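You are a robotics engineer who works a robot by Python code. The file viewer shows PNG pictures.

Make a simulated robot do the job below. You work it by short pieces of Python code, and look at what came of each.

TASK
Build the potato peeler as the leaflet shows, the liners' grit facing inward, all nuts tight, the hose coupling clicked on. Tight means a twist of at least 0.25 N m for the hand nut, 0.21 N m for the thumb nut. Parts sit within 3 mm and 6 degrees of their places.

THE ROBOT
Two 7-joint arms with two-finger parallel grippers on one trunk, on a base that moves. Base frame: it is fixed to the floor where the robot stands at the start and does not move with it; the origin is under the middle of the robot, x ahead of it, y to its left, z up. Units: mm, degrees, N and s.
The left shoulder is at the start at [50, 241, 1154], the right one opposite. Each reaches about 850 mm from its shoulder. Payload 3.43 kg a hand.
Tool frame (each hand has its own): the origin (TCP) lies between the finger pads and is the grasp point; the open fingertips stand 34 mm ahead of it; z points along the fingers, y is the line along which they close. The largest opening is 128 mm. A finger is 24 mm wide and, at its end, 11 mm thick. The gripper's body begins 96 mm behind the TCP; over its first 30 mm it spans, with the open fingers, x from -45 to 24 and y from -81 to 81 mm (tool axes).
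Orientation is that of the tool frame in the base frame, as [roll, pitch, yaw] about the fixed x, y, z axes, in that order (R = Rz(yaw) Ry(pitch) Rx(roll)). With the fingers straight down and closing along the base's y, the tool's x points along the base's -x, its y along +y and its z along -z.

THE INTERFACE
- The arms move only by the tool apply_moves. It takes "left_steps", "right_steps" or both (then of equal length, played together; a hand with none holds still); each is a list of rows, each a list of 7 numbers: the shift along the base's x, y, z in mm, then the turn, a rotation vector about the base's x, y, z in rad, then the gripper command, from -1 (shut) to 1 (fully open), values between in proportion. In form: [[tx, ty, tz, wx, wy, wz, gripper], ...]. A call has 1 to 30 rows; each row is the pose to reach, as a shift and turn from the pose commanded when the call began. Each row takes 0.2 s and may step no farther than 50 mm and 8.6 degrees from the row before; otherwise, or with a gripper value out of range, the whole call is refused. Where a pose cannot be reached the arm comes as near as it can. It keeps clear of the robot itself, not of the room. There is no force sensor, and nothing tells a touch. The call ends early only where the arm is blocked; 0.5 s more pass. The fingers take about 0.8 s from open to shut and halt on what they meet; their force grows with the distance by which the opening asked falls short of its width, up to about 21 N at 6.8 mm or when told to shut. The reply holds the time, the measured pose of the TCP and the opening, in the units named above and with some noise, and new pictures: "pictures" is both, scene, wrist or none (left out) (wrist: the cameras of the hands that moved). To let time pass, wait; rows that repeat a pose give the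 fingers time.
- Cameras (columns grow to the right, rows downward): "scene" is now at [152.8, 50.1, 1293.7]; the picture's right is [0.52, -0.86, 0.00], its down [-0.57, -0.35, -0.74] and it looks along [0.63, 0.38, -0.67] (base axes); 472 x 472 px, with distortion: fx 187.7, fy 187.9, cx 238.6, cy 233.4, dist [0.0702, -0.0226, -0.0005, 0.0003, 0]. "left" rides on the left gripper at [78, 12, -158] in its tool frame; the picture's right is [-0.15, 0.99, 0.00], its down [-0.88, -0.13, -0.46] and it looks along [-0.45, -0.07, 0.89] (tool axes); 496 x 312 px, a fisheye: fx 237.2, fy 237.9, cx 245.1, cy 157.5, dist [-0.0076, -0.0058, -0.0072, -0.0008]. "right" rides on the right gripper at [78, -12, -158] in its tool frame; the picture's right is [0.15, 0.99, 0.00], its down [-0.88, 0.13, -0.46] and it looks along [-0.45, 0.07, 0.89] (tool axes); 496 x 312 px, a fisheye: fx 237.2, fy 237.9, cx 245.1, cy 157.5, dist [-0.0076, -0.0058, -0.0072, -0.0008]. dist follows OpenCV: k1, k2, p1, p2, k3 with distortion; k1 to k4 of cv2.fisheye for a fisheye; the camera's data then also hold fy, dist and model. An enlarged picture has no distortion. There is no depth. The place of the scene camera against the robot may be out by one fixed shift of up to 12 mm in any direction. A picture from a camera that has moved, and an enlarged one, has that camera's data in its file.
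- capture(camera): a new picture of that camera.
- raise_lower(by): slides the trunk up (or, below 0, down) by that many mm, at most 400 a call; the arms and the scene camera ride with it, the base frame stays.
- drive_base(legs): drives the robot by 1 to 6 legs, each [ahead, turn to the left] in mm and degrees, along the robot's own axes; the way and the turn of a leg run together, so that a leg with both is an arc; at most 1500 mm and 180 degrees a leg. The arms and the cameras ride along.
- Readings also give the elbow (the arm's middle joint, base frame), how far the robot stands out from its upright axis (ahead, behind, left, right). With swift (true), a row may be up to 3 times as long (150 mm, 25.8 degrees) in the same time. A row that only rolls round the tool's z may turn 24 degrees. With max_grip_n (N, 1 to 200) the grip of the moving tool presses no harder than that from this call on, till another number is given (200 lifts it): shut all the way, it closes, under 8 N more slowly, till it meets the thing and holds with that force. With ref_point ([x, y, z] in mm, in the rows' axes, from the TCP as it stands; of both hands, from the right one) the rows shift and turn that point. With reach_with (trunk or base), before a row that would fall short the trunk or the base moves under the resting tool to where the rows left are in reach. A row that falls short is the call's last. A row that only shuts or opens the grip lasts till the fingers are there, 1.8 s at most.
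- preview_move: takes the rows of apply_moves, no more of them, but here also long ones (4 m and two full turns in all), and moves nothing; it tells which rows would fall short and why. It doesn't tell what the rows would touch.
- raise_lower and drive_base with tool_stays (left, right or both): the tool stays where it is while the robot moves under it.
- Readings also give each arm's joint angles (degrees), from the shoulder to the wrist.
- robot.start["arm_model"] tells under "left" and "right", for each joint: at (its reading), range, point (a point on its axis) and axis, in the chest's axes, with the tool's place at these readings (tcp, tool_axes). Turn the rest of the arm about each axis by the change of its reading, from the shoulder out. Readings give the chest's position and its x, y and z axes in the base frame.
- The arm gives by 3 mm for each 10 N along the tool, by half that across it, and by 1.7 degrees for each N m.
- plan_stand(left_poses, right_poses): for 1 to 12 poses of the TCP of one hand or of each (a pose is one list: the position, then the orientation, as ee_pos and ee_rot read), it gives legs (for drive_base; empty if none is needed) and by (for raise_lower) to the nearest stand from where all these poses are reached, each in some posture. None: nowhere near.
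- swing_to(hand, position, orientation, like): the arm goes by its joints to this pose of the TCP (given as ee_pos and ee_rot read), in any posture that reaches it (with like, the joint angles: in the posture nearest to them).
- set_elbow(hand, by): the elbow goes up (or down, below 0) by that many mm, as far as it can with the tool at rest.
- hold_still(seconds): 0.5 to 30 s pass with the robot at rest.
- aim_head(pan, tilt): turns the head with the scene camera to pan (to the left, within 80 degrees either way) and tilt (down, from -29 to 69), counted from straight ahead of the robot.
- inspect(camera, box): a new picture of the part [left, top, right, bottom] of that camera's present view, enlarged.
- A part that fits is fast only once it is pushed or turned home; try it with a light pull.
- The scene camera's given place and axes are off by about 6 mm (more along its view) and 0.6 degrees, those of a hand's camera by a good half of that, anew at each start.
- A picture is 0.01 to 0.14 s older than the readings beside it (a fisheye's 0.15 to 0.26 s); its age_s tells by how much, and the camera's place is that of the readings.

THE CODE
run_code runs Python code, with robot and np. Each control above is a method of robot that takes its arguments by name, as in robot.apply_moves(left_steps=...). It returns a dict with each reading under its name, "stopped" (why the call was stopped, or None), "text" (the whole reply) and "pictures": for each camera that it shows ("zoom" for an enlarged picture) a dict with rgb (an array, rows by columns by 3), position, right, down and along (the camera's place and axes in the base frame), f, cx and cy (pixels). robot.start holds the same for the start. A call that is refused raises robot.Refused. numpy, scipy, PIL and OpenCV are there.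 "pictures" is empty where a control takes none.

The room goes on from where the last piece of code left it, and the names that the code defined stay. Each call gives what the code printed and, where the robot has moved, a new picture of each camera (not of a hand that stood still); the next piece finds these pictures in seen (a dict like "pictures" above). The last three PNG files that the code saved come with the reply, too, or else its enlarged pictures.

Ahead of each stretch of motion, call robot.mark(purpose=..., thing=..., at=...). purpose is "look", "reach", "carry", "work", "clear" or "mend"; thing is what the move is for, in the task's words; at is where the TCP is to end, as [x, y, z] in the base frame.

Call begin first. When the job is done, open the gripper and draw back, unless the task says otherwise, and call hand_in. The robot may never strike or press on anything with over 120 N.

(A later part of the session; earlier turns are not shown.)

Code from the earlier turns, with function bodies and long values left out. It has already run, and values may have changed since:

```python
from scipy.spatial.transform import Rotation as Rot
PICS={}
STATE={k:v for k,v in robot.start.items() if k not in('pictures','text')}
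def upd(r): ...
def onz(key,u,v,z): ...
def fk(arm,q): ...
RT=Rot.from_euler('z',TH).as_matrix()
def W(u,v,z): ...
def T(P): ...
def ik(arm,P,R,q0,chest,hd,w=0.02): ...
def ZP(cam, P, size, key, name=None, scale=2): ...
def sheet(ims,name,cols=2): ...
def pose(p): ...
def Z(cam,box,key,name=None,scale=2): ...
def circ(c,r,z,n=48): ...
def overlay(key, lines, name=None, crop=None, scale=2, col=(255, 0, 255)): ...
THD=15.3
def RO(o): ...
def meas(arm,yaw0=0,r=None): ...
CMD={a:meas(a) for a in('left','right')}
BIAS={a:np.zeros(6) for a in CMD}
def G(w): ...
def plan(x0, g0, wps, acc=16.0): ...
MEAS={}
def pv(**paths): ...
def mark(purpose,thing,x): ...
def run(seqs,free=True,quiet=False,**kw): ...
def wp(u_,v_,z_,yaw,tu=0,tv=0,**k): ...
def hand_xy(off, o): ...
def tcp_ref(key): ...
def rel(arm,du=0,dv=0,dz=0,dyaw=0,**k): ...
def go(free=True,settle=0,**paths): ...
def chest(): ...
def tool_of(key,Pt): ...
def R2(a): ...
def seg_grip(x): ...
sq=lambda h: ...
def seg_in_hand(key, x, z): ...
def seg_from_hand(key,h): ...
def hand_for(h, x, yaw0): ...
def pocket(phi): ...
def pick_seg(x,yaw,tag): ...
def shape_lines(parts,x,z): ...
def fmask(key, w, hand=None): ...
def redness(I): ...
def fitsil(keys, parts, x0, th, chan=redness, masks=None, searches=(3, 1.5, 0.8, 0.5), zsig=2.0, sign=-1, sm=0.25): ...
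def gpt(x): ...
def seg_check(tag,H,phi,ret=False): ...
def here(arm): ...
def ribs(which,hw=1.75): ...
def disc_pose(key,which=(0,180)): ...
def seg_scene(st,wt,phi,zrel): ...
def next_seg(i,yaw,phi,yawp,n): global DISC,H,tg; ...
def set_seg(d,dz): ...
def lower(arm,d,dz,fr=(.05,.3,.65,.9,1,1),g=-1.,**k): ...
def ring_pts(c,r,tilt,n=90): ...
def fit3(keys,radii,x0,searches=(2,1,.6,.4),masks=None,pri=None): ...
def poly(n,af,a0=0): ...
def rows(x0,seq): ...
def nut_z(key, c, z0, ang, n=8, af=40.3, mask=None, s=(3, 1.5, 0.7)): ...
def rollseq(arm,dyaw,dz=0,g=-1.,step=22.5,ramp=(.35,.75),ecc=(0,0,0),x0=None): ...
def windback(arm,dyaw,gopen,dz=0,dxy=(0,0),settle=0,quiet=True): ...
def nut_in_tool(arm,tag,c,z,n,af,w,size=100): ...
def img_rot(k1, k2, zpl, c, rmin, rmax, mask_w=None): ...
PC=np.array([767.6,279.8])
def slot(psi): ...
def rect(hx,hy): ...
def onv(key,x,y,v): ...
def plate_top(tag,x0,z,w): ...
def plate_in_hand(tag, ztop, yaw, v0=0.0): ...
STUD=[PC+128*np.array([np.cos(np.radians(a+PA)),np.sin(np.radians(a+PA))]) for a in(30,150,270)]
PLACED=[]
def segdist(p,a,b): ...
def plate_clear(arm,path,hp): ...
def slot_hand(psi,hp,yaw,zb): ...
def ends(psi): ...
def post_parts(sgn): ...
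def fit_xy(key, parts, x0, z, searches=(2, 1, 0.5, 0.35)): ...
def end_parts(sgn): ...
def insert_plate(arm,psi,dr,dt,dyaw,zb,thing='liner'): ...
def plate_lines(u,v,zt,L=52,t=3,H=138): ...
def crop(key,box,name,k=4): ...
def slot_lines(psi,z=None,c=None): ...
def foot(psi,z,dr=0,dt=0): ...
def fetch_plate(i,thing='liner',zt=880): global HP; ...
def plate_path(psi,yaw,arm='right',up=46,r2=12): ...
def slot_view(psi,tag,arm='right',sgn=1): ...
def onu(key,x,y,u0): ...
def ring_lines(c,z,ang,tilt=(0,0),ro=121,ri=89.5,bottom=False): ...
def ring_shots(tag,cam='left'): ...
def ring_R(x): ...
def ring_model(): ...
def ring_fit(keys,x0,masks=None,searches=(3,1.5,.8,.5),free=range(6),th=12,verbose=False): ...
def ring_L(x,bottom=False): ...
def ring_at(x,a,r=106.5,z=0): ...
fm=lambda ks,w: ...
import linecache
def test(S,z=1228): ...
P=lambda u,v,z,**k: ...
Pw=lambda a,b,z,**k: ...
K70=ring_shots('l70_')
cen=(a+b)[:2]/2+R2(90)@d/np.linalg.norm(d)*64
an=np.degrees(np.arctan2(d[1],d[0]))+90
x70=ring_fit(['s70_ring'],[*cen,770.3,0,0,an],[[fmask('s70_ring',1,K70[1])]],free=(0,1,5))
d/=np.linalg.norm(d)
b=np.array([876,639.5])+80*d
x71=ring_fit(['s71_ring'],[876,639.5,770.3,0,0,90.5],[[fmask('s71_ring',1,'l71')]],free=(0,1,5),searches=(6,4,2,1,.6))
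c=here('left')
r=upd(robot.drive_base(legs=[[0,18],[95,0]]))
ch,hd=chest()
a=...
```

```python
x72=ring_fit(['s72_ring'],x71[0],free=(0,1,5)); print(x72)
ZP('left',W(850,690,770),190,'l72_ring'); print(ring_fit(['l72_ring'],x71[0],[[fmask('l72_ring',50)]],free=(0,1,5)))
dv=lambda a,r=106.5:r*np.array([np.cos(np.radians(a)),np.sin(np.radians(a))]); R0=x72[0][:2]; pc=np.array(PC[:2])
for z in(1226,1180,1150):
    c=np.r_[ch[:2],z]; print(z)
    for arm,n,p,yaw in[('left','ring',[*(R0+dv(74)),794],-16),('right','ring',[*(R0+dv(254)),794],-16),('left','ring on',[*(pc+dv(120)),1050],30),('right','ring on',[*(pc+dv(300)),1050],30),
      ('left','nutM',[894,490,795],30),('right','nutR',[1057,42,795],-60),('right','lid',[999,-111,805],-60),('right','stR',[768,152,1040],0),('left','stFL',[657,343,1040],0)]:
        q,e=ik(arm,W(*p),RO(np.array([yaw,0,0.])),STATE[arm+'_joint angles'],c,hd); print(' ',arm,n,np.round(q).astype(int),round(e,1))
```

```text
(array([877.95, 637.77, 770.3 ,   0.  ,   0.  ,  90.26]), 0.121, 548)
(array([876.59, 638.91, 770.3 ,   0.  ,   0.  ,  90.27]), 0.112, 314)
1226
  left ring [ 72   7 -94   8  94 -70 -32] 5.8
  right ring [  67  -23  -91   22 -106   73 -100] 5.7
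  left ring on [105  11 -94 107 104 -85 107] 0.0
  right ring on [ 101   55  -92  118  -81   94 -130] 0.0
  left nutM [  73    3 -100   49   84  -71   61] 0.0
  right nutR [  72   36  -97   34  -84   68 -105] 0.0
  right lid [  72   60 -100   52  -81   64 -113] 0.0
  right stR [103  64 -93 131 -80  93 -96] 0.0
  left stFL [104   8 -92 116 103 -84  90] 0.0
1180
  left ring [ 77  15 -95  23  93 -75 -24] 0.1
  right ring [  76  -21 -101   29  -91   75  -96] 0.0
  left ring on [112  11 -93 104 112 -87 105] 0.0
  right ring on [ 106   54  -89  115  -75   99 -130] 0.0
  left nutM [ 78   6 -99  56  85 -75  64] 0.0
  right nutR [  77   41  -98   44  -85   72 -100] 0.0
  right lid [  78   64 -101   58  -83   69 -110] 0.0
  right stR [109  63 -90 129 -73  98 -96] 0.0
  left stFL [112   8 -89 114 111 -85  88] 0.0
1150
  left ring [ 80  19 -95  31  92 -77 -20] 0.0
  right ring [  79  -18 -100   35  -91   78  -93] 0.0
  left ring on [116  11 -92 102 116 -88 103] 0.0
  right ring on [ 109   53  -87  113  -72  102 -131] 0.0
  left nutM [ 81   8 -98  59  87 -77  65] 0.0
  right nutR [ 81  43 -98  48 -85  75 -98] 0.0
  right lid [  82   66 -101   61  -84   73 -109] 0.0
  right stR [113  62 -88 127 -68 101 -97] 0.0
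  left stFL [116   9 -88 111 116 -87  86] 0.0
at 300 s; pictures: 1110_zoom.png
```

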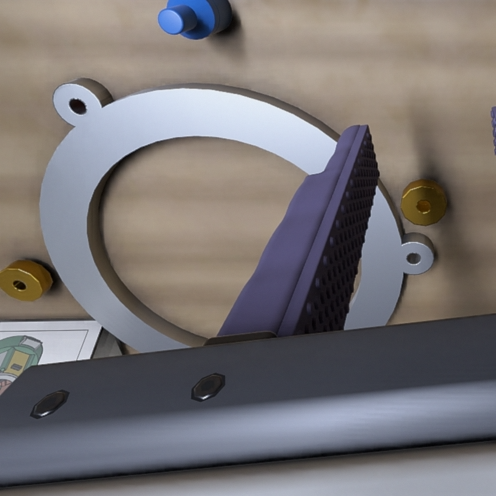

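```python
R0=np.array([877.,638.7]); GA=74.; gl=R0+dv(GA,106.2); gr=R0+dv(GA+180,106.2); yw=GA-90
pl=[wp(*gl,915,yw,g=G(48))]; pr=[wp(880,440,1070,0,r=70,g=G(48)),wp(*gr,1010,yw,r=45),wp(*gr,915,yw)]
pv(left=pl,right=pr)
def arm_pts(arm,p,yaw,zc):
    c=np.r_[ch[:2],zc]; q,e=ik(arm,W(*p),RO(np.array([yaw,0,0.])),STATE[arm+'_joint angles'],c,hd); Rc=Rot.from_euler('z',hd,degrees=True).as_matrix()
    return np.array([T(c+Rc@x) for x in fk(arm,q)[2]])
A=arm_pts('right',[*gr,794],yw,1150); print(A)
for s in STUD:
    e,w=A[3],A[5]; t=np.clip((np.r_[s,998.6]-e)@(w-e)/((w-e)@(w-e)),0,1); print(s,np.linalg.norm(e+t*(w-e)-np.r_[s,998.6]))
```

```text
13 rows: every row is in reach
[[ 477.79  134.52 1150.  ]
 [ 496.28   72.83 1150.  ]
 [ 570.81  126.03 1133.58]
 [ 732.78  265.99 1093.03]
 [ 782.39  348.11 1072.68]
 [ 847.78  536.56 1030.01]
 [ 847.75  536.52  975.01]]
[878.31 344.05] 122.30977004314028
[656.6  343.55] 130.69490881104042
[767.89 151.8 ] 152.2754537410087
at 300 s; pictures: scene
```

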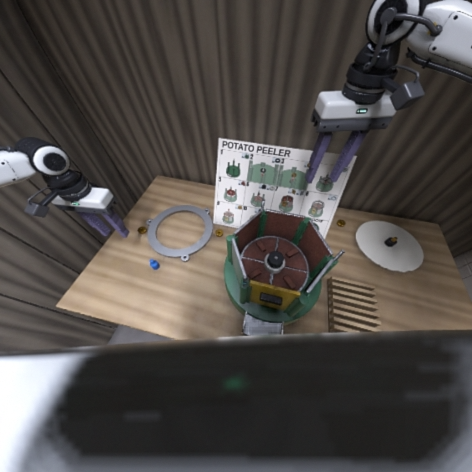

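```python
mark('reach','top ring',[*gr,794])
go(left=pl,right=pr)
print('elbows',T(np.array(STATE['right_elbow'])),T(np.array(STATE['left_elbow'])),STATE['chest position'])
```

```text
t=302.8 left n=13 at [905.34 741.05 915.6  -16.04  -0.15  -0.28] err [-0.93  0.26  0.6  -0.04 -0.15 -0.28] w 47.8 q [84, 23, -94, 39, 91, -82, -17] chest z 1225.5
t=302.8 right n=13 at [847.51 536.26 914.43 -15.98   0.09  -0.18] err [-0.21 -0.36 -0.57  0.02  0.09 -0.18] w 47.8 q [85, -16, -100, 41, -86, 80, -90] chest z 1225.5
elbows [ 743.08  255.58 1199.8 ] [ 607.06  716.41 1194.  ] [288.3, 380.0, 1225.5]
at 303 s; pictures: scene, right, left
```

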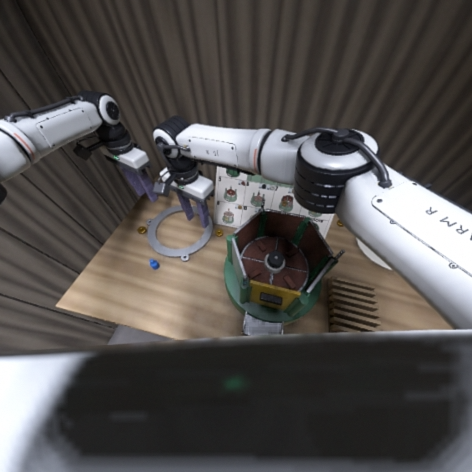

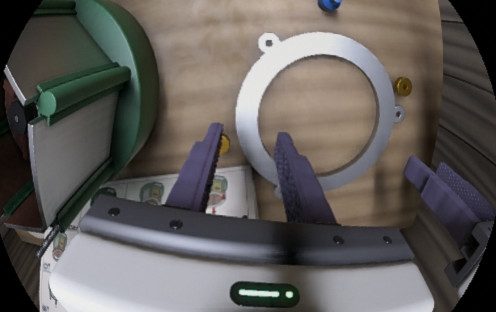

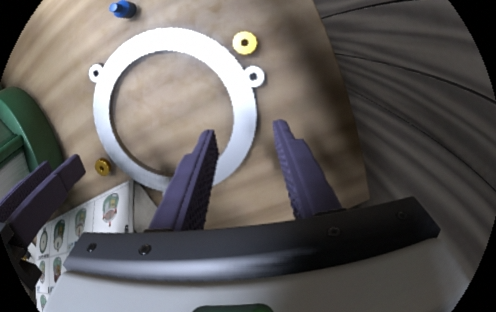

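```python
z0=STATE['chest position'][2]
r=upd(robot.raise_lower(by=-76)); print(r['stopped'],STATE['chest position'],STATE['trunk travel left (down, up)'],STATE['robot x, y, heading'])
for a in CMD:
    CMD[a][2]-=76; m=meas(a,CMD[a][3]); MEAS[a]=m; print(a,m,m-here(a))
print('elbows',T(np.array(STATE['right_elbow'])),T(np.array(STATE['left_elbow'])))
def shots(tag):
    KL=[tag+'La',tag+'Lb']; KR=[tag+'Ra',tag+'Rb']
    Z('left',[150,10,320,180],KL[0],None); Z('left',[40,30,190,200],KL[1],None); Z('right',[176,10,346,180],KR[0],None); Z('right',[306,30,456,200],KR[1],None)
    return KL,KR
KL,KR=shots('73'); x0=np.array([*R0,770.3,0,0,90.2])
def both_masks(ks,KL,KR): return [[fmask(k,STATE['left_width'],KL[0]),fmask(k,STATE['right_width'],KR[0])] for k in ks]
for K in(KL,KR):
    x=ring_fit(K,x0,fm(K,48)); print(x); x=ring_fit(K,x0,fm(K,48),free=(0,1,2,5)); print(x)
sheet([overlay(k,ring_L(x0),scale=1) for k in KL+KR],'a.png')
```

```text
None [289.1, 380.1, 1151.8] [-321.0, 80.0] [287.2, 380.2, 32.0]
left [905.86 740.27 839.92 -15.98  -0.16  -0.13] [ 0.06 -0.65  0.62  0.04 -0.08  0.01]
right [847.45 536.51 839.1  -16.06   0.1   -0.24] [-0.17  0.07  0.39 -0.07  0.05 -0.15]
elbows [ 745.55  257.81 1122.4 ] [ 606.58  716.95 1120.8 ]
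(array([876.29, 637.67, 770.83,   0.22,   0.04,  90.09]), 0.06, 400)
(array([876.21, 637.59, 770.47,   0.  ,   0.  ,  89.94]), 0.073, 397)
(array([876.81, 636.94, 771.17,   0.06,   0.22,  90.09]), 0.065, 450)
(array([876.77, 637.  , 771.16,   0.  ,   0.  ,  90.09]), 0.083, 448)
at 304 s; pictures: scene, right, left, a.png
```

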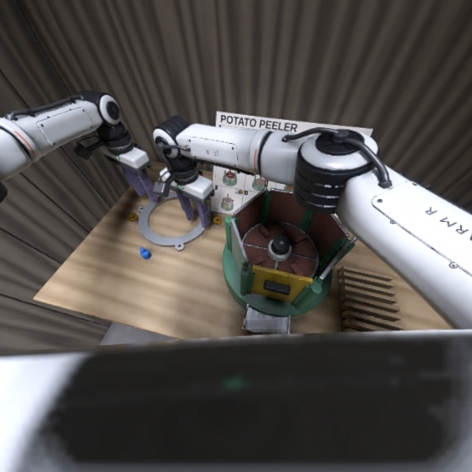

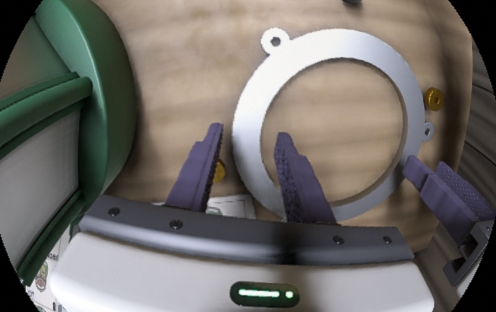

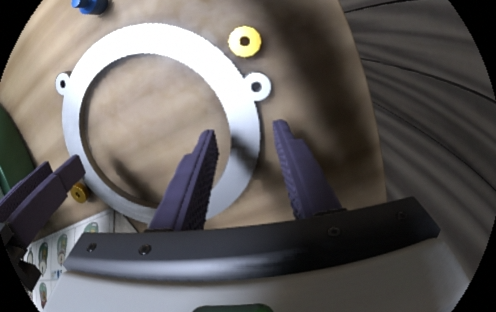

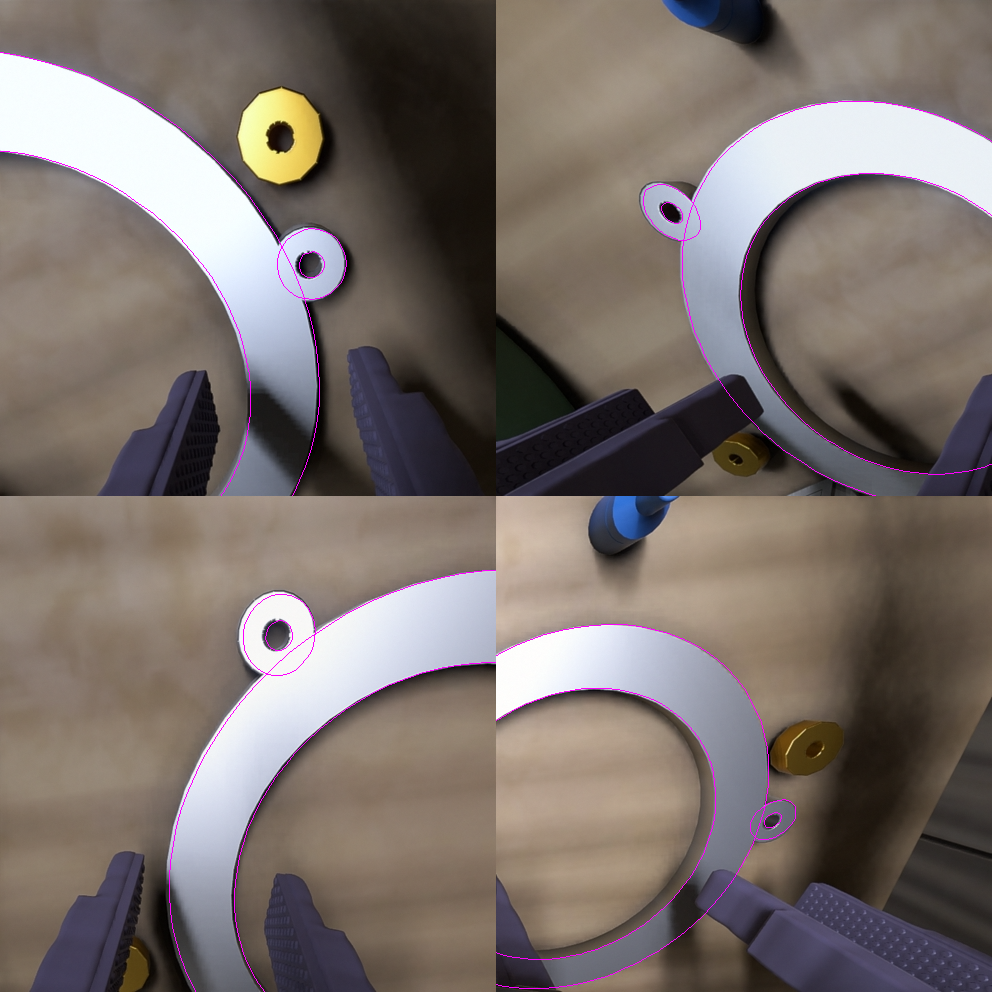

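```python
def ring_tool(K,x0,w,free=range(6)):
    x,e,n=ring_fit(K,x0,fm(K,w),free=free); return x,tool_of(K[0],x[:3]),e
D={}
for a,K,sy in(('left',KL,-1),('right',KR,1)):
    x,t,e=ring_tool(K,x0,48,free=(0,1,2,5)); want=np.array([-.3 if a=='right' else 0,sy*106.2,22.3]); d=hand_xy(t-want,[yw,0,0]); D[a]=d; print(a,t,d,here(a)[:3]+d)
mark('reach','top ring',[*gr,794])
go(free=False,settle=1,**{a:[rel(a,D[a][0],D[a][1],-20,r=8,v=20),rel(a,*D[a],v=12)] for a in D})
KL,KR=shots('74')
for a,K in(('left',KL),('right',KR)): print(a,ring_tool(K,x0,48),ring_tool(K,x0,48,free=(0,1,2,5))[1])
print('elbows',T(np.array(STATE['right_elbow'])))
ZP('scene',W(*gl,765),30,'_a'); ZP('scene',W(*gr,765),36,'_b')
sheet([overlay(k,[],scale=1) for k in [KL[0],KR[0],'_a','_b']],'a.png')
```

```text
left [  -0.05 -107.27   69.32] [ -0.25  -1.05 -47.02] [905.56 739.87 792.28]
right [  0.8  104.3   67.77] [ -1.58  -1.52 -45.47] [846.04 534.92 793.24]
t=305.6 left n=5 at [907.03 740.71 793.92 -16.02  -0.1   -0.11] err [ 1.47  0.84  1.63  0.01 -0.03  0.03] w 47.8 q [80, 19, -95, 32, 92, -77, -20] chest z 1152.0
t=305.6 right n=5 at [846.06 534.31 794.05 -16.01  -0.    -0.16] err [ 0.03 -0.61  0.81 -0.02 -0.05 -0.07] w 47.9 q [80, -17, -102, 38, -89, 77, -92] chest z 1152.0
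left (array([877.94, 637.69, 769.52,   0.32,  -0.01,  90.07]), array([  -0.51, -107.72,   24.89]), 0.056) [  -0.47 -107.82   25.27]
right (array([877.49, 636.92, 770.45,   0.01,   0.04,  90.21]), array([ -1.01, 107.32,  23.72]), 0.055) [ -1.   107.34  23.71]
elbows [ 737.17  262.79 1098.8 ]
at 306 s; pictures: scene, right, left, a.png
```

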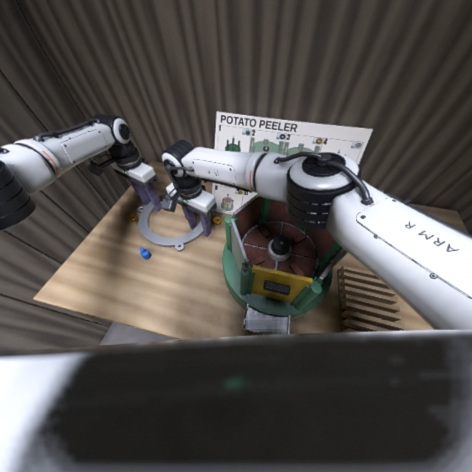

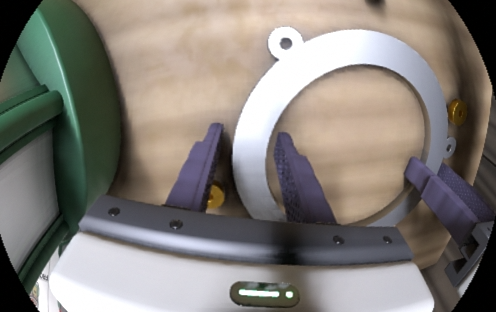

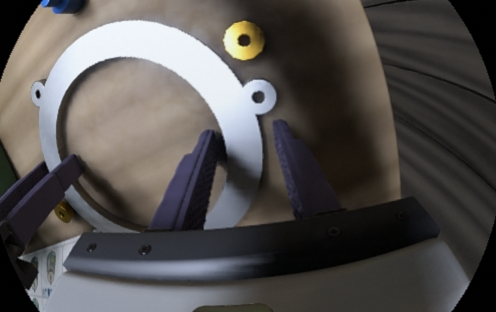

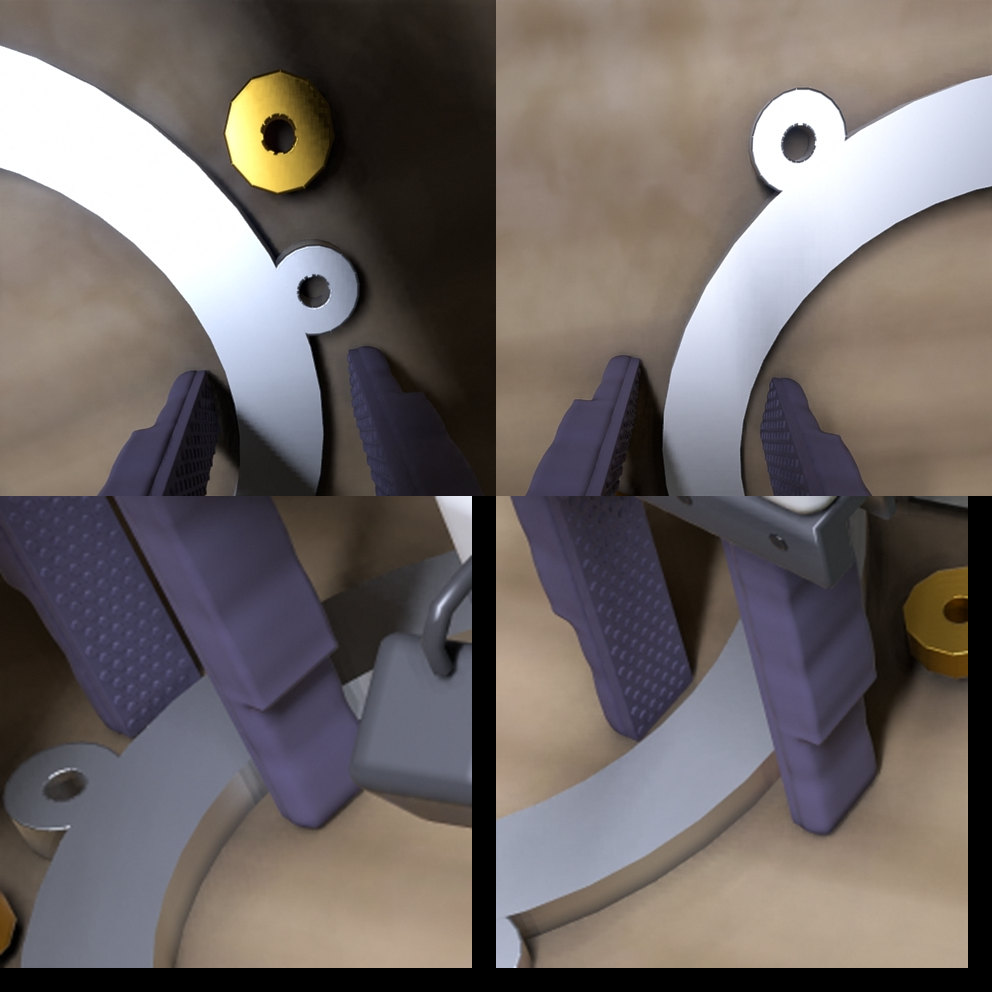

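```python
D={'left':hand_xy([-.5,-1.1,1.6],[yw,0,0]),'right':hand_xy([-.5,.7,1.2],[yw,0,0])}; print(D)
go(free=False,settle=1,**{a:[rel(a,*D[a],v=4)] for a in D})
KL,KR=shots('75')
for a,K in(('left',KL),('right',KR)): x,t,e=ring_tool(K,x0,48); print(a,x,t,tool_of(K[0],ring_at(x,GA-90.1+(180 if a=='right' else 0))))
run({a:[(CMD[a].copy(),-1)] for a in D},False)
KL,KR=shots('76')
def rim_tool(KL,KR,x0,ga):
    out={}
    for a,K in(('left',KL),('right',KR)):
        x,e,n=ring_fit(K,x0,fm(K,28)); g=tool_of(K[0],ring_at(x,ga+(180 if a=='right' else 0))); P,R=tcp_ref(K[0]); nz=R.T@RT@ring_R(x)[:,2]
        out[a]=x; print(a,'ring',x,'rim in tool',g,'tilt in tool x,y',np.degrees(nz[:2]),e,n)
    return out
X76=rim_tool(KL,KR,x0,GA-90.1)
```

```text
{'left': array([ 0.18, -1.2 , -1.6 ]), 'right': array([ 0.67,  0.54, -1.2 ])}
t=306.0 left n=2 at [906.24 740.42 793.91 -15.92  -0.09  -0.33] err [ 0.5   1.74  3.23  0.1  -0.02 -0.19] w 47.5 q [80, 19, -95, 32, 92, -77, -20] chest z 1152.1
t=306.0 right n=2 at [846.15 534.47 794.02 -15.99  -0.01  -0.13] err [-0.56 -0.98  1.98  0.01 -0.06 -0.05] w 47.8 q [80, -18, -102, 37, -89, 77, -92] chest z 1152.1
left [876.39 638.13 770.57   0.11  -0.06  90.1 ] [   0.09 -107.15   23.66] [-0.02 -0.65 23.43]
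right [877.4  636.99 770.87   0.05   0.17  90.22] [ -0.95 107.23  23.16] [-1.12  0.73 23.07]
t=307.2 left n=1 at [906.67 737.47 793.53 -15.9   -0.23  -0.03] err [ 0.93 -1.2   2.85  0.12 -0.16  0.11] w 29.0 q [80, 19, -95, 31, 92, -77, -20] chest z 1150.6
t=307.2 right n=1 at [845.91 534.7  794.07 -15.63   0.01  -0.05] err [-0.8  -0.75  2.02  0.37 -0.04  0.04] w 29.1 q [80, -18, -102, 37, -88, 77, -93] chest z 1150.6
left ring [877.26 636.51 769.29   0.22   0.15  89.89] rim in tool [ 0.61  0.45 23.16] tilt in tool x,y [-0.3 -0.4] 0.049 325
right ring [876.94 635.86 771.03   0.01   0.15  89.87] rim in tool [-0.84 -0.79 22.84] tilt in tool x,y [-0.23  0.07] 0.071 326
at 307 s; pictures: scene, right, left, 1148_zoom.png, 1149_zoom.png, 1150_zoom.png
```

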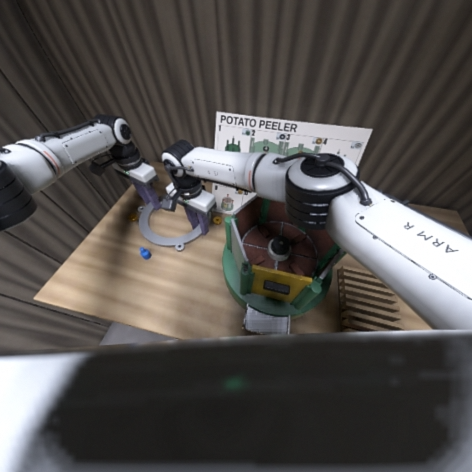

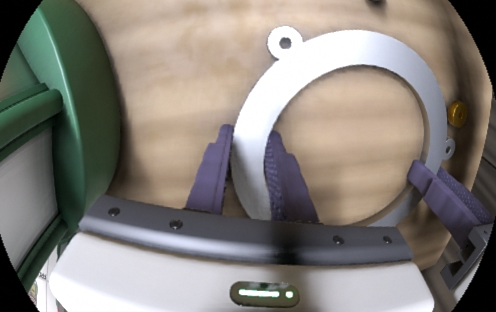

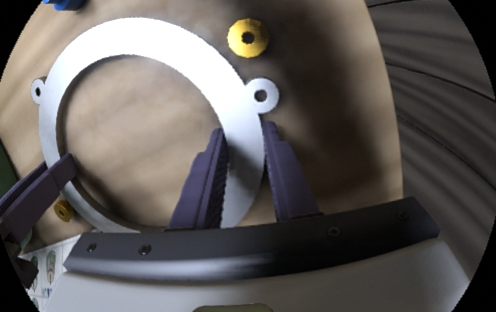

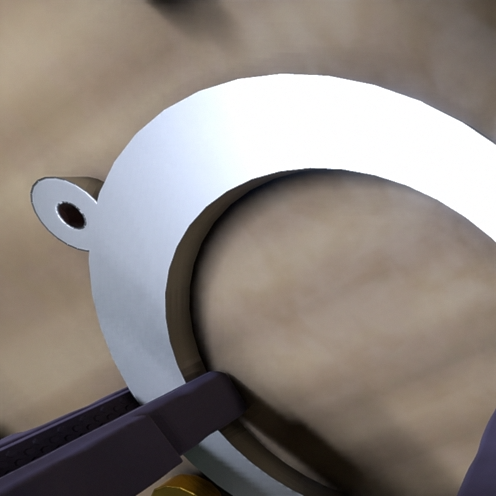

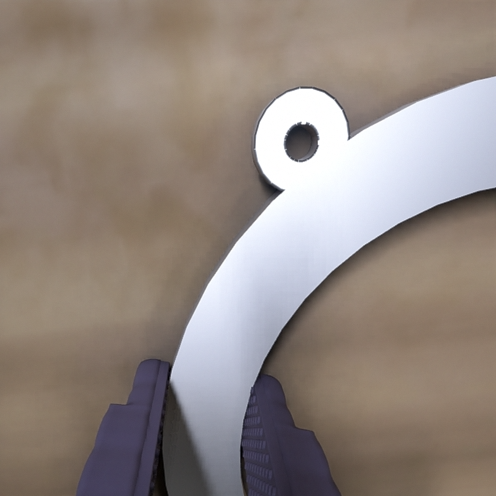

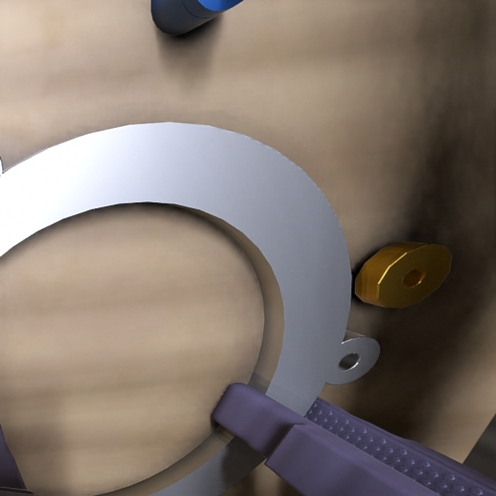

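```python
mark('carry','top ring',[gr[0],gr[1],814])
go(free=False,settle=2,left=[rel('left',0,0,3.0,v=3,r=1),rel('left',0,0,23.0,v=8)],right=[rel('right',0,0,2.2,v=2.2,r=1),rel('right',0,0,22.2,v=8)]) if 0 else None
def both(seq): return run(seq,False)
zs=[0,0.1,.3,.55,.8,.95,1,1,1]
both({a:[(CMD[a]+[0,0,p+20*f,0,0,0],-1) for f in zs] for a,p in(('left',3.0),('right',2.2))})
KL,KR=shots('77'); X77=rim_tool(KL,KR,x0+[0,-2,20,0,0,0],GA-90.1)
ZP('scene',W(877,637,790),110,'s77_ring'); overlay('s77_ring',ring_L(X77['right']),'a.png')
```

```text
t=309.2 left n=9 at [906.8  737.91 812.44 -15.85  -0.44   0.  ] err [ 1.06 -0.77 -1.24  0.17 -0.36  0.14] w 29.0 q [81, 21, -94, 35, 92, -79, -18] chest z 1151.2
t=309.2 right n=9 at [845.83 534.77 813.42 -15.58  -0.3    0.14] err [-0.88 -0.68 -0.82  0.41 -0.35  0.23] w 29.1 q [82, -17, -101, 39, -88, 79, -91] chest z 1151.2
left ring [876.65 635.98 790.22  -0.11   0.21  89.82] rim in tool [ 0.57  0.46 23.25] tilt in tool x,y [-0.31 -0.29] 0.048 325
right ring [876.82 635.39 789.72  -0.36   0.28  89.69] rim in tool [-0.34 -0.86 22.63] tilt in tool x,y [-0.16  0.16] 0.063 317
at 309 s; pictures: scene, right, left, a.png
```

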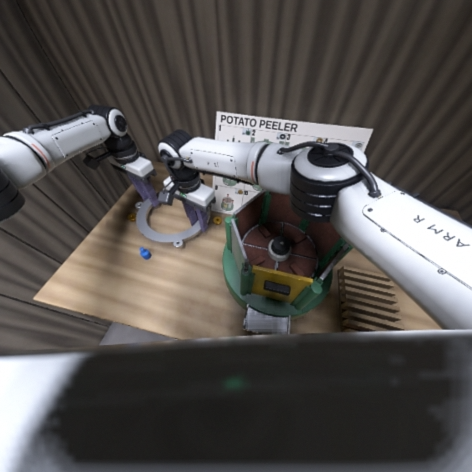

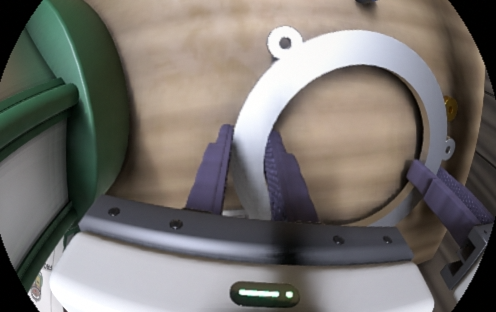

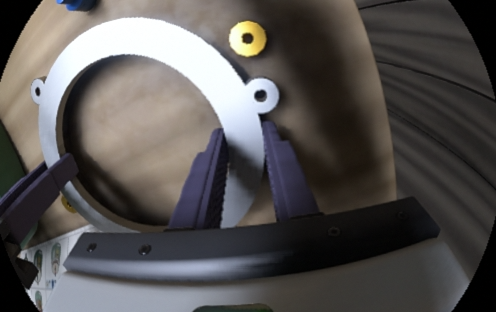

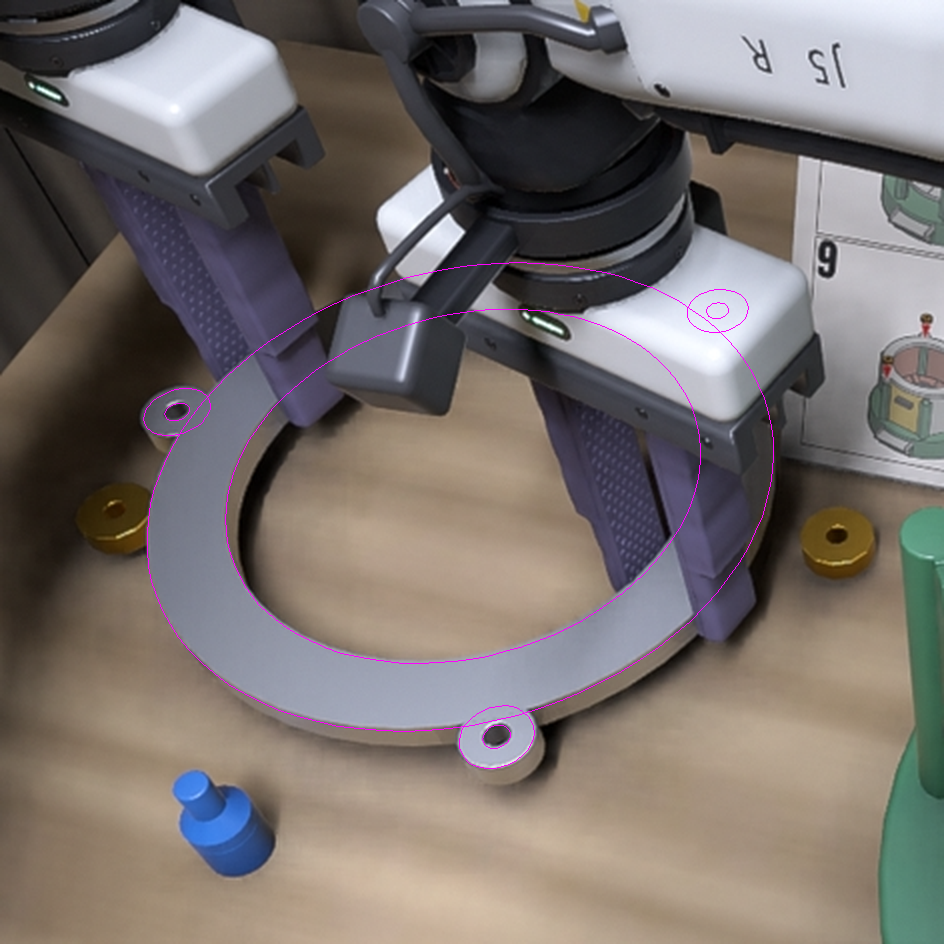

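```python
RX=np.array([876.7,635.7,790.,89.75])   # the ring's pose that goes with the present commands
def ring_seq(wps,acc=8.):
    s=plan(np.r_[RX,0,0],-1,wps,acc=acc); out={a:[] for a in CMD}
    for x,g in s:
        for a in CMD:
            c=CMD[a].copy(); dy=x[3]-RX[3]; c[:2]=x[:2]+R2(dy)@(c[:2]-RX[:2]); c[2]+=x[2]-RX[2]; c[3]+=dy; out[a].append((c,-1))
    return out,s[-1][0][:4]
def ring_go(wps,settle=0,acc=8.,quiet=False):
    global RX
    s,x=ring_seq(wps,acc); r=run({a:q+[q[-1]]*settle for a,q in s.items()},False,quiet=quiet); RX=x.copy(); return r
sa=[np.degrees(np.arctan2(*(s-pc)[::-1])) for s in STUD]; print(sa,np.mean(STUD,0)); YF=150.13
w1=[wp(868,630,900,89.75,r=60,v=24),wp(835,590,1032,95,v=24)]; w2=[wp(*pc,1032,YF,r=7,v=24),wp(*pc,1017,YF,v=8)]
s,_=ring_seq(w1+w2); n=len(s['left']); st=int(np.ceil(n/30)); print(n,robot.preview_move(**{a+'_steps':rows(CMD[a],q[::-1][::st][::-1]) for a,q in s.items()})['text'])
```

```text
[np.float64(30.129999999999985), np.float64(150.13), np.float64(-89.87000000000002)] [767.6 279.8]
28 every row is in reach
at 309 s; pictures: scene
```

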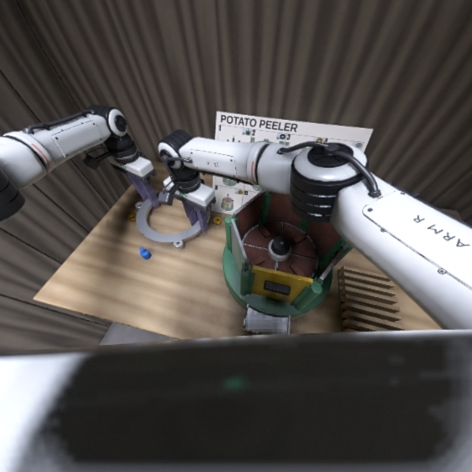

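```python
mark('carry','top ring',[*(pc+dv(314)),1040])
ring_go(w1,settle=1)
KL,KR=shots('78'); X78=rim_tool(KL,KR,np.array([*RX[:3],0,0,RX[3]]),GA-90.1)
```

```text
t=312.4 left n=15 at [ 854.49  694.51 1055.18  -10.96   -0.16    0.15] err [ 0.1  -0.73 -0.5  -0.19 -0.08  0.29] w 0.0 q [105, 32, -90, 63, 98, -103, 4] chest z 1151.7
t=312.4 right n=15 at [ 812.71  487.71 1057.05  -10.7     0.08   -0.13] err [-1.53  0.21  0.81  0.05  0.04 -0.04] w 0.0 q [106, -3, -87, 64, -76, 99, -84] chest z 1151.7
left ring [ 835.28  591.   1034.31    0.41   -0.49   95.89] rim in tool [ 0.59  0.85 20.64] tilt in tool x,y [ 0.54 -0.76] 0.198 338
right ring [ 834.94  588.77 1032.54    0.33    0.64   96.26] rim in tool [-4.93 -2.92 25.47] tilt in tool x,y [-0.82 -0.09] 0.18 366
at 312 s; pictures: scene, right, left, 1168_zoom.png, 1169_zoom.png, 1170_zoom.png
```

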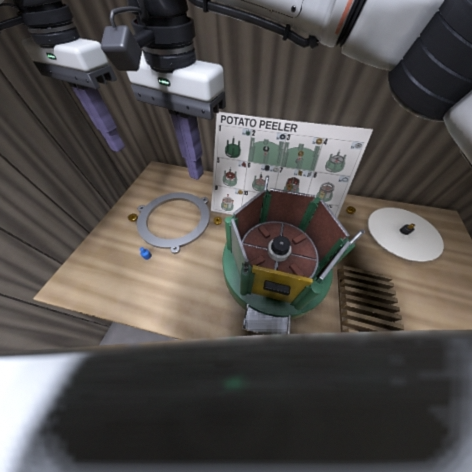

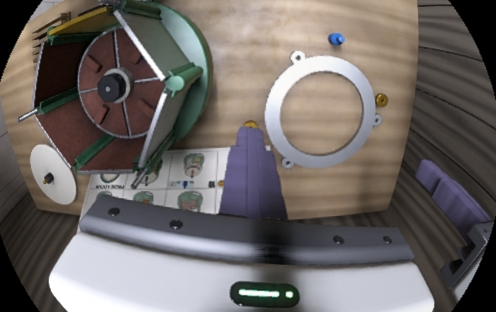

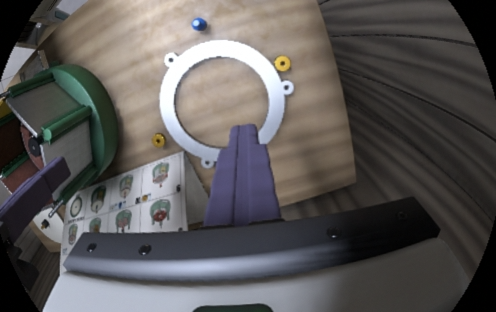

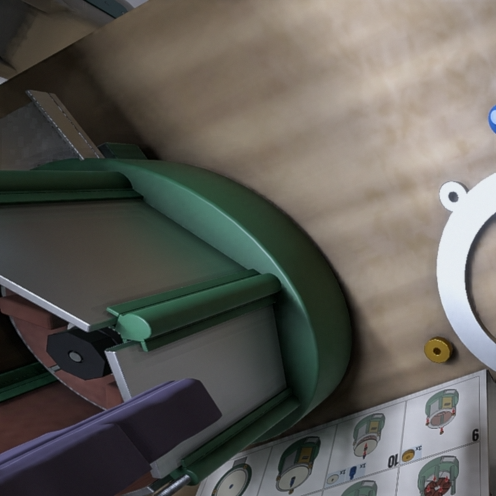

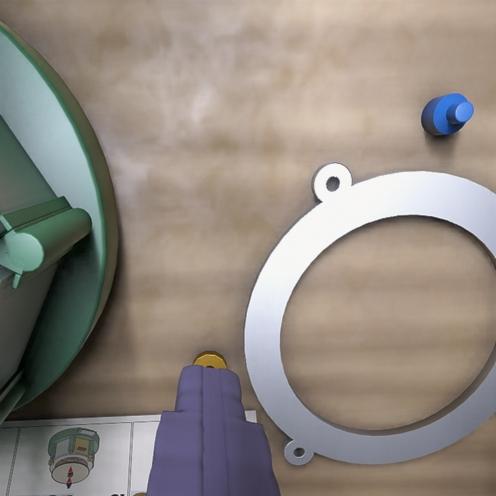

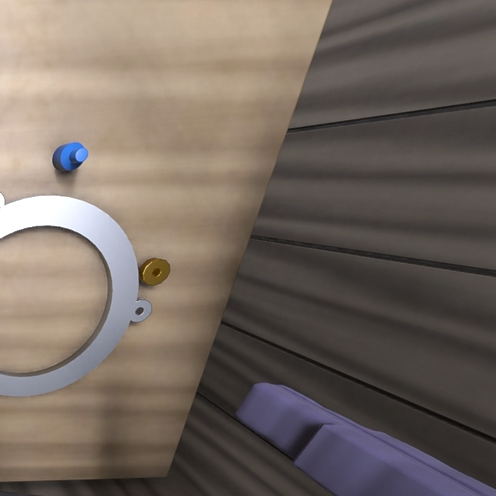

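```python
ZP('scene',W(877,637,770),115,'s79_ring'); a=ring_fit(['s79_ring'],[876,635,770.3,0,0,90],free=(0,1,5),searches=(8,5,3,1.5,.7,.5)); print(a)
ZP('right',W(877,637,770),150,'r79_ring'); b=ring_fit(['r79_ring'],a[0],free=(0,1,5),searches=(4,2,1,.5)); print(b)
overlay('s79_ring',ring_L(a[0])+[circ([894,490],14.5,773.5),circ([833,774],14.5,773.8),circ([714.5,658.2],5.5,803.5)],'a.png')
print(np.round([x for x,g in plan(np.r_[876.7,635.7,790.,89.75,0,0],-1,w1,acc=8.)],1)[:,:4])
```

```text
(array([871.48, 639.7 , 770.3 ,   0.  ,   0.  ,  86.07]), 0.103, 563)
(array([869.  , 640.1 , 770.3 ,   0.  ,   0.  ,  85.61]), 0.223, 525)
[[ 876.1  635.3  797.4   89.8]
 [ 875.   634.6  812.    89.8]
 [ 873.3  633.5  833.3   89.8]
 [ 871.4  632.1  856.1   89.8]
 [ 868.9  629.9  878.6   89.9]
 [ 865.6  626.5  901.    90.3]
 [ 861.5  622.   923.    90.8]
 [ 856.8  616.4  944.6   91.5]
 [ 851.5  610.   965.9   92.4]
 [ 846.2  603.6  987.1   93.2]
 [ 841.6  598.  1005.4   93.9]
 [ 838.2  593.9 1019.    94.5]
 [ 836.   591.3 1027.9   94.8]
 [ 835.   590.  1032.    95. ]]
at 312 s; pictures: a.png
```

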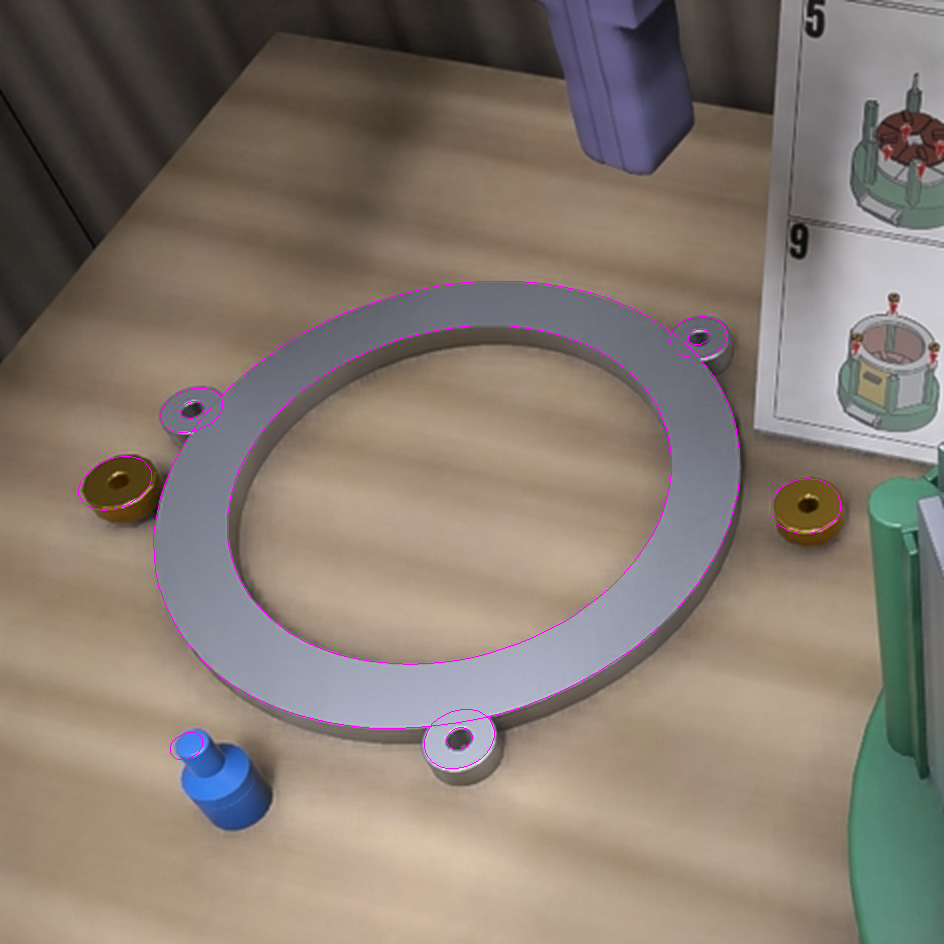

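```python
import re
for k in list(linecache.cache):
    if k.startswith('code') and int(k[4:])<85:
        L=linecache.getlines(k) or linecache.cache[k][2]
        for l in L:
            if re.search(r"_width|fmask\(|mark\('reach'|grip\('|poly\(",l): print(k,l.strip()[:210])
print({k:v for k,v in robot.start.items() if k not in('pictures','text','arm_model')})
W_={}
for k,p in PICS.items():
    if 'state' in p: W_.setdefault(round(p['state']['t'],1),(k,p['state'].get('left_width'),p['state'].get('right_width')))
print([(t,*v) for t,v in sorted(W_.items())])
```

```text
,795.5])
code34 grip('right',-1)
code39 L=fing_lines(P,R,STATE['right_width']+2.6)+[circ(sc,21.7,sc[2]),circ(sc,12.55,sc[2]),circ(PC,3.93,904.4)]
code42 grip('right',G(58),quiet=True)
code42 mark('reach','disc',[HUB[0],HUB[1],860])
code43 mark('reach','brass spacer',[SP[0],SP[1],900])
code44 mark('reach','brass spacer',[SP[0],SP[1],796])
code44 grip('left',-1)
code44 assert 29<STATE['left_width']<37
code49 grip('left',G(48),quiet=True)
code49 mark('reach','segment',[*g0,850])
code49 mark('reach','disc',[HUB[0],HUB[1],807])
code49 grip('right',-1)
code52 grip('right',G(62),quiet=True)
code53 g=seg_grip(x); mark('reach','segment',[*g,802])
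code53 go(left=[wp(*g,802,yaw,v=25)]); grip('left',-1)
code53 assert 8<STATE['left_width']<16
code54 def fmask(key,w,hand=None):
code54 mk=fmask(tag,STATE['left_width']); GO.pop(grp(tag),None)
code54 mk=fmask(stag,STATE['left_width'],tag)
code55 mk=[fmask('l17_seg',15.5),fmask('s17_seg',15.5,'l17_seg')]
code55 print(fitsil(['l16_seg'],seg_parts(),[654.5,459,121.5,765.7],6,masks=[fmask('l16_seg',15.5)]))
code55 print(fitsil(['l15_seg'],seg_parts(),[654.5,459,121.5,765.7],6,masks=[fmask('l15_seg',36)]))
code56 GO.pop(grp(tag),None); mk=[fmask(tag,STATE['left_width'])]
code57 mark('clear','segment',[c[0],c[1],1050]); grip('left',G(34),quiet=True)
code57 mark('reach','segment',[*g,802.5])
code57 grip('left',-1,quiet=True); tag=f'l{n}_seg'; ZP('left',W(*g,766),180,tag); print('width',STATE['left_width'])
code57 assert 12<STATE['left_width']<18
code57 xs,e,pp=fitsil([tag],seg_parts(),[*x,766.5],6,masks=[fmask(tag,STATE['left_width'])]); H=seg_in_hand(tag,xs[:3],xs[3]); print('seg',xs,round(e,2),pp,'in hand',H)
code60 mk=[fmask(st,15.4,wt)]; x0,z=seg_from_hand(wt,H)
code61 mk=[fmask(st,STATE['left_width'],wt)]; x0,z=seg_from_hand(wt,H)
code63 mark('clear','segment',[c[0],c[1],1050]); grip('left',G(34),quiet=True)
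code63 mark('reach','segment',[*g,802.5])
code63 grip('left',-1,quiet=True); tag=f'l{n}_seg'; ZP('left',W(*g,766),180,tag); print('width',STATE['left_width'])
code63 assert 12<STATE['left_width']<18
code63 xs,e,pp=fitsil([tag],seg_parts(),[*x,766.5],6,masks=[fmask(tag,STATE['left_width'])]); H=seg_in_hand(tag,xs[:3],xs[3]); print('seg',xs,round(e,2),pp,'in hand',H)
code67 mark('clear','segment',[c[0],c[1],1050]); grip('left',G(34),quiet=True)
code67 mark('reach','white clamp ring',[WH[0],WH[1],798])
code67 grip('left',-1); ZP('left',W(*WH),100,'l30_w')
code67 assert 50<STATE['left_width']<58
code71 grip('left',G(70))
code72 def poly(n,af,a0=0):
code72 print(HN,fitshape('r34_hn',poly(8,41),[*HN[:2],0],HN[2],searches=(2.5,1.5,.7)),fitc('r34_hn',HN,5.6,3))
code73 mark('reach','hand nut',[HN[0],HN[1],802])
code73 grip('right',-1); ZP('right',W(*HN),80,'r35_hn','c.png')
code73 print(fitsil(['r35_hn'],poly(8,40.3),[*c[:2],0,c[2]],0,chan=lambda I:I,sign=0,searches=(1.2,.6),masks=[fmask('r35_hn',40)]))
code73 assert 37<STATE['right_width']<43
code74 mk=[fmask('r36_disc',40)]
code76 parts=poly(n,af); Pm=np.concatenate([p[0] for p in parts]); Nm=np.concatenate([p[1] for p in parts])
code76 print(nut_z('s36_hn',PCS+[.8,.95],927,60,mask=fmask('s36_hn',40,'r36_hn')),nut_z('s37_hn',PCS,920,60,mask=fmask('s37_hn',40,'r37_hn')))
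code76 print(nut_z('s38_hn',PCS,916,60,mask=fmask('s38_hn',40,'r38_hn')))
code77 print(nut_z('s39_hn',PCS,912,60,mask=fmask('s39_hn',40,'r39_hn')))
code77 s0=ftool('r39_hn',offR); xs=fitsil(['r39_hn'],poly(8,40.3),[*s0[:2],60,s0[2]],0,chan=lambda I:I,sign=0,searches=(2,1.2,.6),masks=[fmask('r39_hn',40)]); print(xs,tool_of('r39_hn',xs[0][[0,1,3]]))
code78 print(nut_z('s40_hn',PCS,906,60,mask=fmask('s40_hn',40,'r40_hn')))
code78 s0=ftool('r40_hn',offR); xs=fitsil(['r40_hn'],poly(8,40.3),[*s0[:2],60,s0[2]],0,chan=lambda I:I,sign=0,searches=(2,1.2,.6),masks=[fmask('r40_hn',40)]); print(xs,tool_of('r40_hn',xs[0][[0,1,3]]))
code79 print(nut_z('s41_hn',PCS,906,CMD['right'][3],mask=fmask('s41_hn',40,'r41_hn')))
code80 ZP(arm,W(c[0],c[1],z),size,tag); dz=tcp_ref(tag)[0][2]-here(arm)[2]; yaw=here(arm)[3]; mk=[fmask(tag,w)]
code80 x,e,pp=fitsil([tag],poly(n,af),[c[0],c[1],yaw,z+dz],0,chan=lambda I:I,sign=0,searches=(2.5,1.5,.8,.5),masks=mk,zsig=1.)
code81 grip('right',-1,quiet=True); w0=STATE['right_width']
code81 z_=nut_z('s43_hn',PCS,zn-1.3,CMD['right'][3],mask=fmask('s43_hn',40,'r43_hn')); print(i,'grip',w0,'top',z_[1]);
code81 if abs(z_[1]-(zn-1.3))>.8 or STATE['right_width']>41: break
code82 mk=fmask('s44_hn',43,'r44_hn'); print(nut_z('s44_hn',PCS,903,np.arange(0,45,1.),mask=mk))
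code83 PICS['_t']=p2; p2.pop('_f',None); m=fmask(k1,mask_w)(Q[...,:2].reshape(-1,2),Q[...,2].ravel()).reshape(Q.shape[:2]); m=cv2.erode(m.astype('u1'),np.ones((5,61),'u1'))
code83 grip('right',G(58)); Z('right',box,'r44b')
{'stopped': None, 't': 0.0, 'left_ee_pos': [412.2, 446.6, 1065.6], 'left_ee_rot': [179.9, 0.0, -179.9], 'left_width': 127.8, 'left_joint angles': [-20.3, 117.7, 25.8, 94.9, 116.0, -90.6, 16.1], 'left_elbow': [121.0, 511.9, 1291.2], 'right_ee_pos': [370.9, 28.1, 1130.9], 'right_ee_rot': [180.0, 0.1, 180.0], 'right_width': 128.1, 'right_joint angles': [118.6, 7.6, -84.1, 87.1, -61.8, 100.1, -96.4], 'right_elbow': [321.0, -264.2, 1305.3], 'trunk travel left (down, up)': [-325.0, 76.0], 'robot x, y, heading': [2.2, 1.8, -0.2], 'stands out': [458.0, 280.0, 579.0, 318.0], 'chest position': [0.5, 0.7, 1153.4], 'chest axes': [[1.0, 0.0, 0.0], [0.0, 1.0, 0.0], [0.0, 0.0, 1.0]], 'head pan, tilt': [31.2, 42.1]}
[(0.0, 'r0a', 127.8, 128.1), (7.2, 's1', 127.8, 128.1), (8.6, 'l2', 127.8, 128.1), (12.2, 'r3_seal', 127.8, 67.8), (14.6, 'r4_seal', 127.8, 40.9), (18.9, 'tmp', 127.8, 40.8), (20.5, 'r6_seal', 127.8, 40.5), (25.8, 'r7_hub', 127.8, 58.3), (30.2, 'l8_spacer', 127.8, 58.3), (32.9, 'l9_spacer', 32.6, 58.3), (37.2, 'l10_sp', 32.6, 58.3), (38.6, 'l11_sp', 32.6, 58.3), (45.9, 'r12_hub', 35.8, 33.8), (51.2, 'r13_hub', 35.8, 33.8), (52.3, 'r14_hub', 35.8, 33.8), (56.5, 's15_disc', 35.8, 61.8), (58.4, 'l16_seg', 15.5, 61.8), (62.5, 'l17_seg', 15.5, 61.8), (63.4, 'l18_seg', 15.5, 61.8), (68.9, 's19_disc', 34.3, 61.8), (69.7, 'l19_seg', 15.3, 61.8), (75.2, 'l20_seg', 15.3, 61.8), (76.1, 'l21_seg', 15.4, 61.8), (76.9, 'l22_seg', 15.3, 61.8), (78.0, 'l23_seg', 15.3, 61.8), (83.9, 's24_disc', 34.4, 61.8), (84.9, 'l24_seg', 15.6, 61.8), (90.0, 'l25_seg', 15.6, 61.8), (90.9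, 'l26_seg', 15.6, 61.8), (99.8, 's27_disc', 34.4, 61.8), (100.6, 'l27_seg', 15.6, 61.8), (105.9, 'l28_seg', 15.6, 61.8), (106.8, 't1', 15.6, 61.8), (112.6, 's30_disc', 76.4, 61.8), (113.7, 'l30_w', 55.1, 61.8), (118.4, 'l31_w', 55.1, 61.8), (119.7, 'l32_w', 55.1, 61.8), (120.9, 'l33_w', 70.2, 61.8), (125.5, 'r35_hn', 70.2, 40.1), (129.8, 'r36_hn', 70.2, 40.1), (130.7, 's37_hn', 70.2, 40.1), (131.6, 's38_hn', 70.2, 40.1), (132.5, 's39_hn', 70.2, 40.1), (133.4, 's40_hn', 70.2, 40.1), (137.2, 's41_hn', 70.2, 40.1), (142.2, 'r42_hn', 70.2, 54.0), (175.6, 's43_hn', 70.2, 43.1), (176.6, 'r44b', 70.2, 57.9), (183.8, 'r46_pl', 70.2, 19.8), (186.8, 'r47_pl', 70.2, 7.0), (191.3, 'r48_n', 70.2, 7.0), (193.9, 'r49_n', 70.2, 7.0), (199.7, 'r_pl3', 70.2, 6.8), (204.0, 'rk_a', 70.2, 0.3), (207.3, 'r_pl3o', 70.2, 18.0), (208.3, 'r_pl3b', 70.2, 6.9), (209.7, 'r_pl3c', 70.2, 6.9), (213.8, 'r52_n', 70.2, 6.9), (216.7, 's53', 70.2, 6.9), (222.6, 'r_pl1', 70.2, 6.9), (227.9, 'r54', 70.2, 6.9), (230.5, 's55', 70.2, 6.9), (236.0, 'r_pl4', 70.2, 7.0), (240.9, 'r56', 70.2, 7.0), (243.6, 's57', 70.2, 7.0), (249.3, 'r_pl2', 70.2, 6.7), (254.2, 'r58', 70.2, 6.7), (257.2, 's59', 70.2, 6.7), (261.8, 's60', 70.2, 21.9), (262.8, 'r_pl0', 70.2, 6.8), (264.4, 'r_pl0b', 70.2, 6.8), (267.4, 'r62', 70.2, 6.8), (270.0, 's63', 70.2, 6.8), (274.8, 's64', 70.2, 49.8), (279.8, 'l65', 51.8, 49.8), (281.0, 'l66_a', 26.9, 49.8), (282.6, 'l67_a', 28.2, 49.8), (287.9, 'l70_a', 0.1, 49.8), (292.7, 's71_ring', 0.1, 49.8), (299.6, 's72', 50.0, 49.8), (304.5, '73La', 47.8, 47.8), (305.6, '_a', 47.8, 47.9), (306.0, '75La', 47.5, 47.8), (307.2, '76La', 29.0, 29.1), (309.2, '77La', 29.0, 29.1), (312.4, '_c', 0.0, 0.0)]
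at 312 s; pictures: none, as the robot has not moved
```

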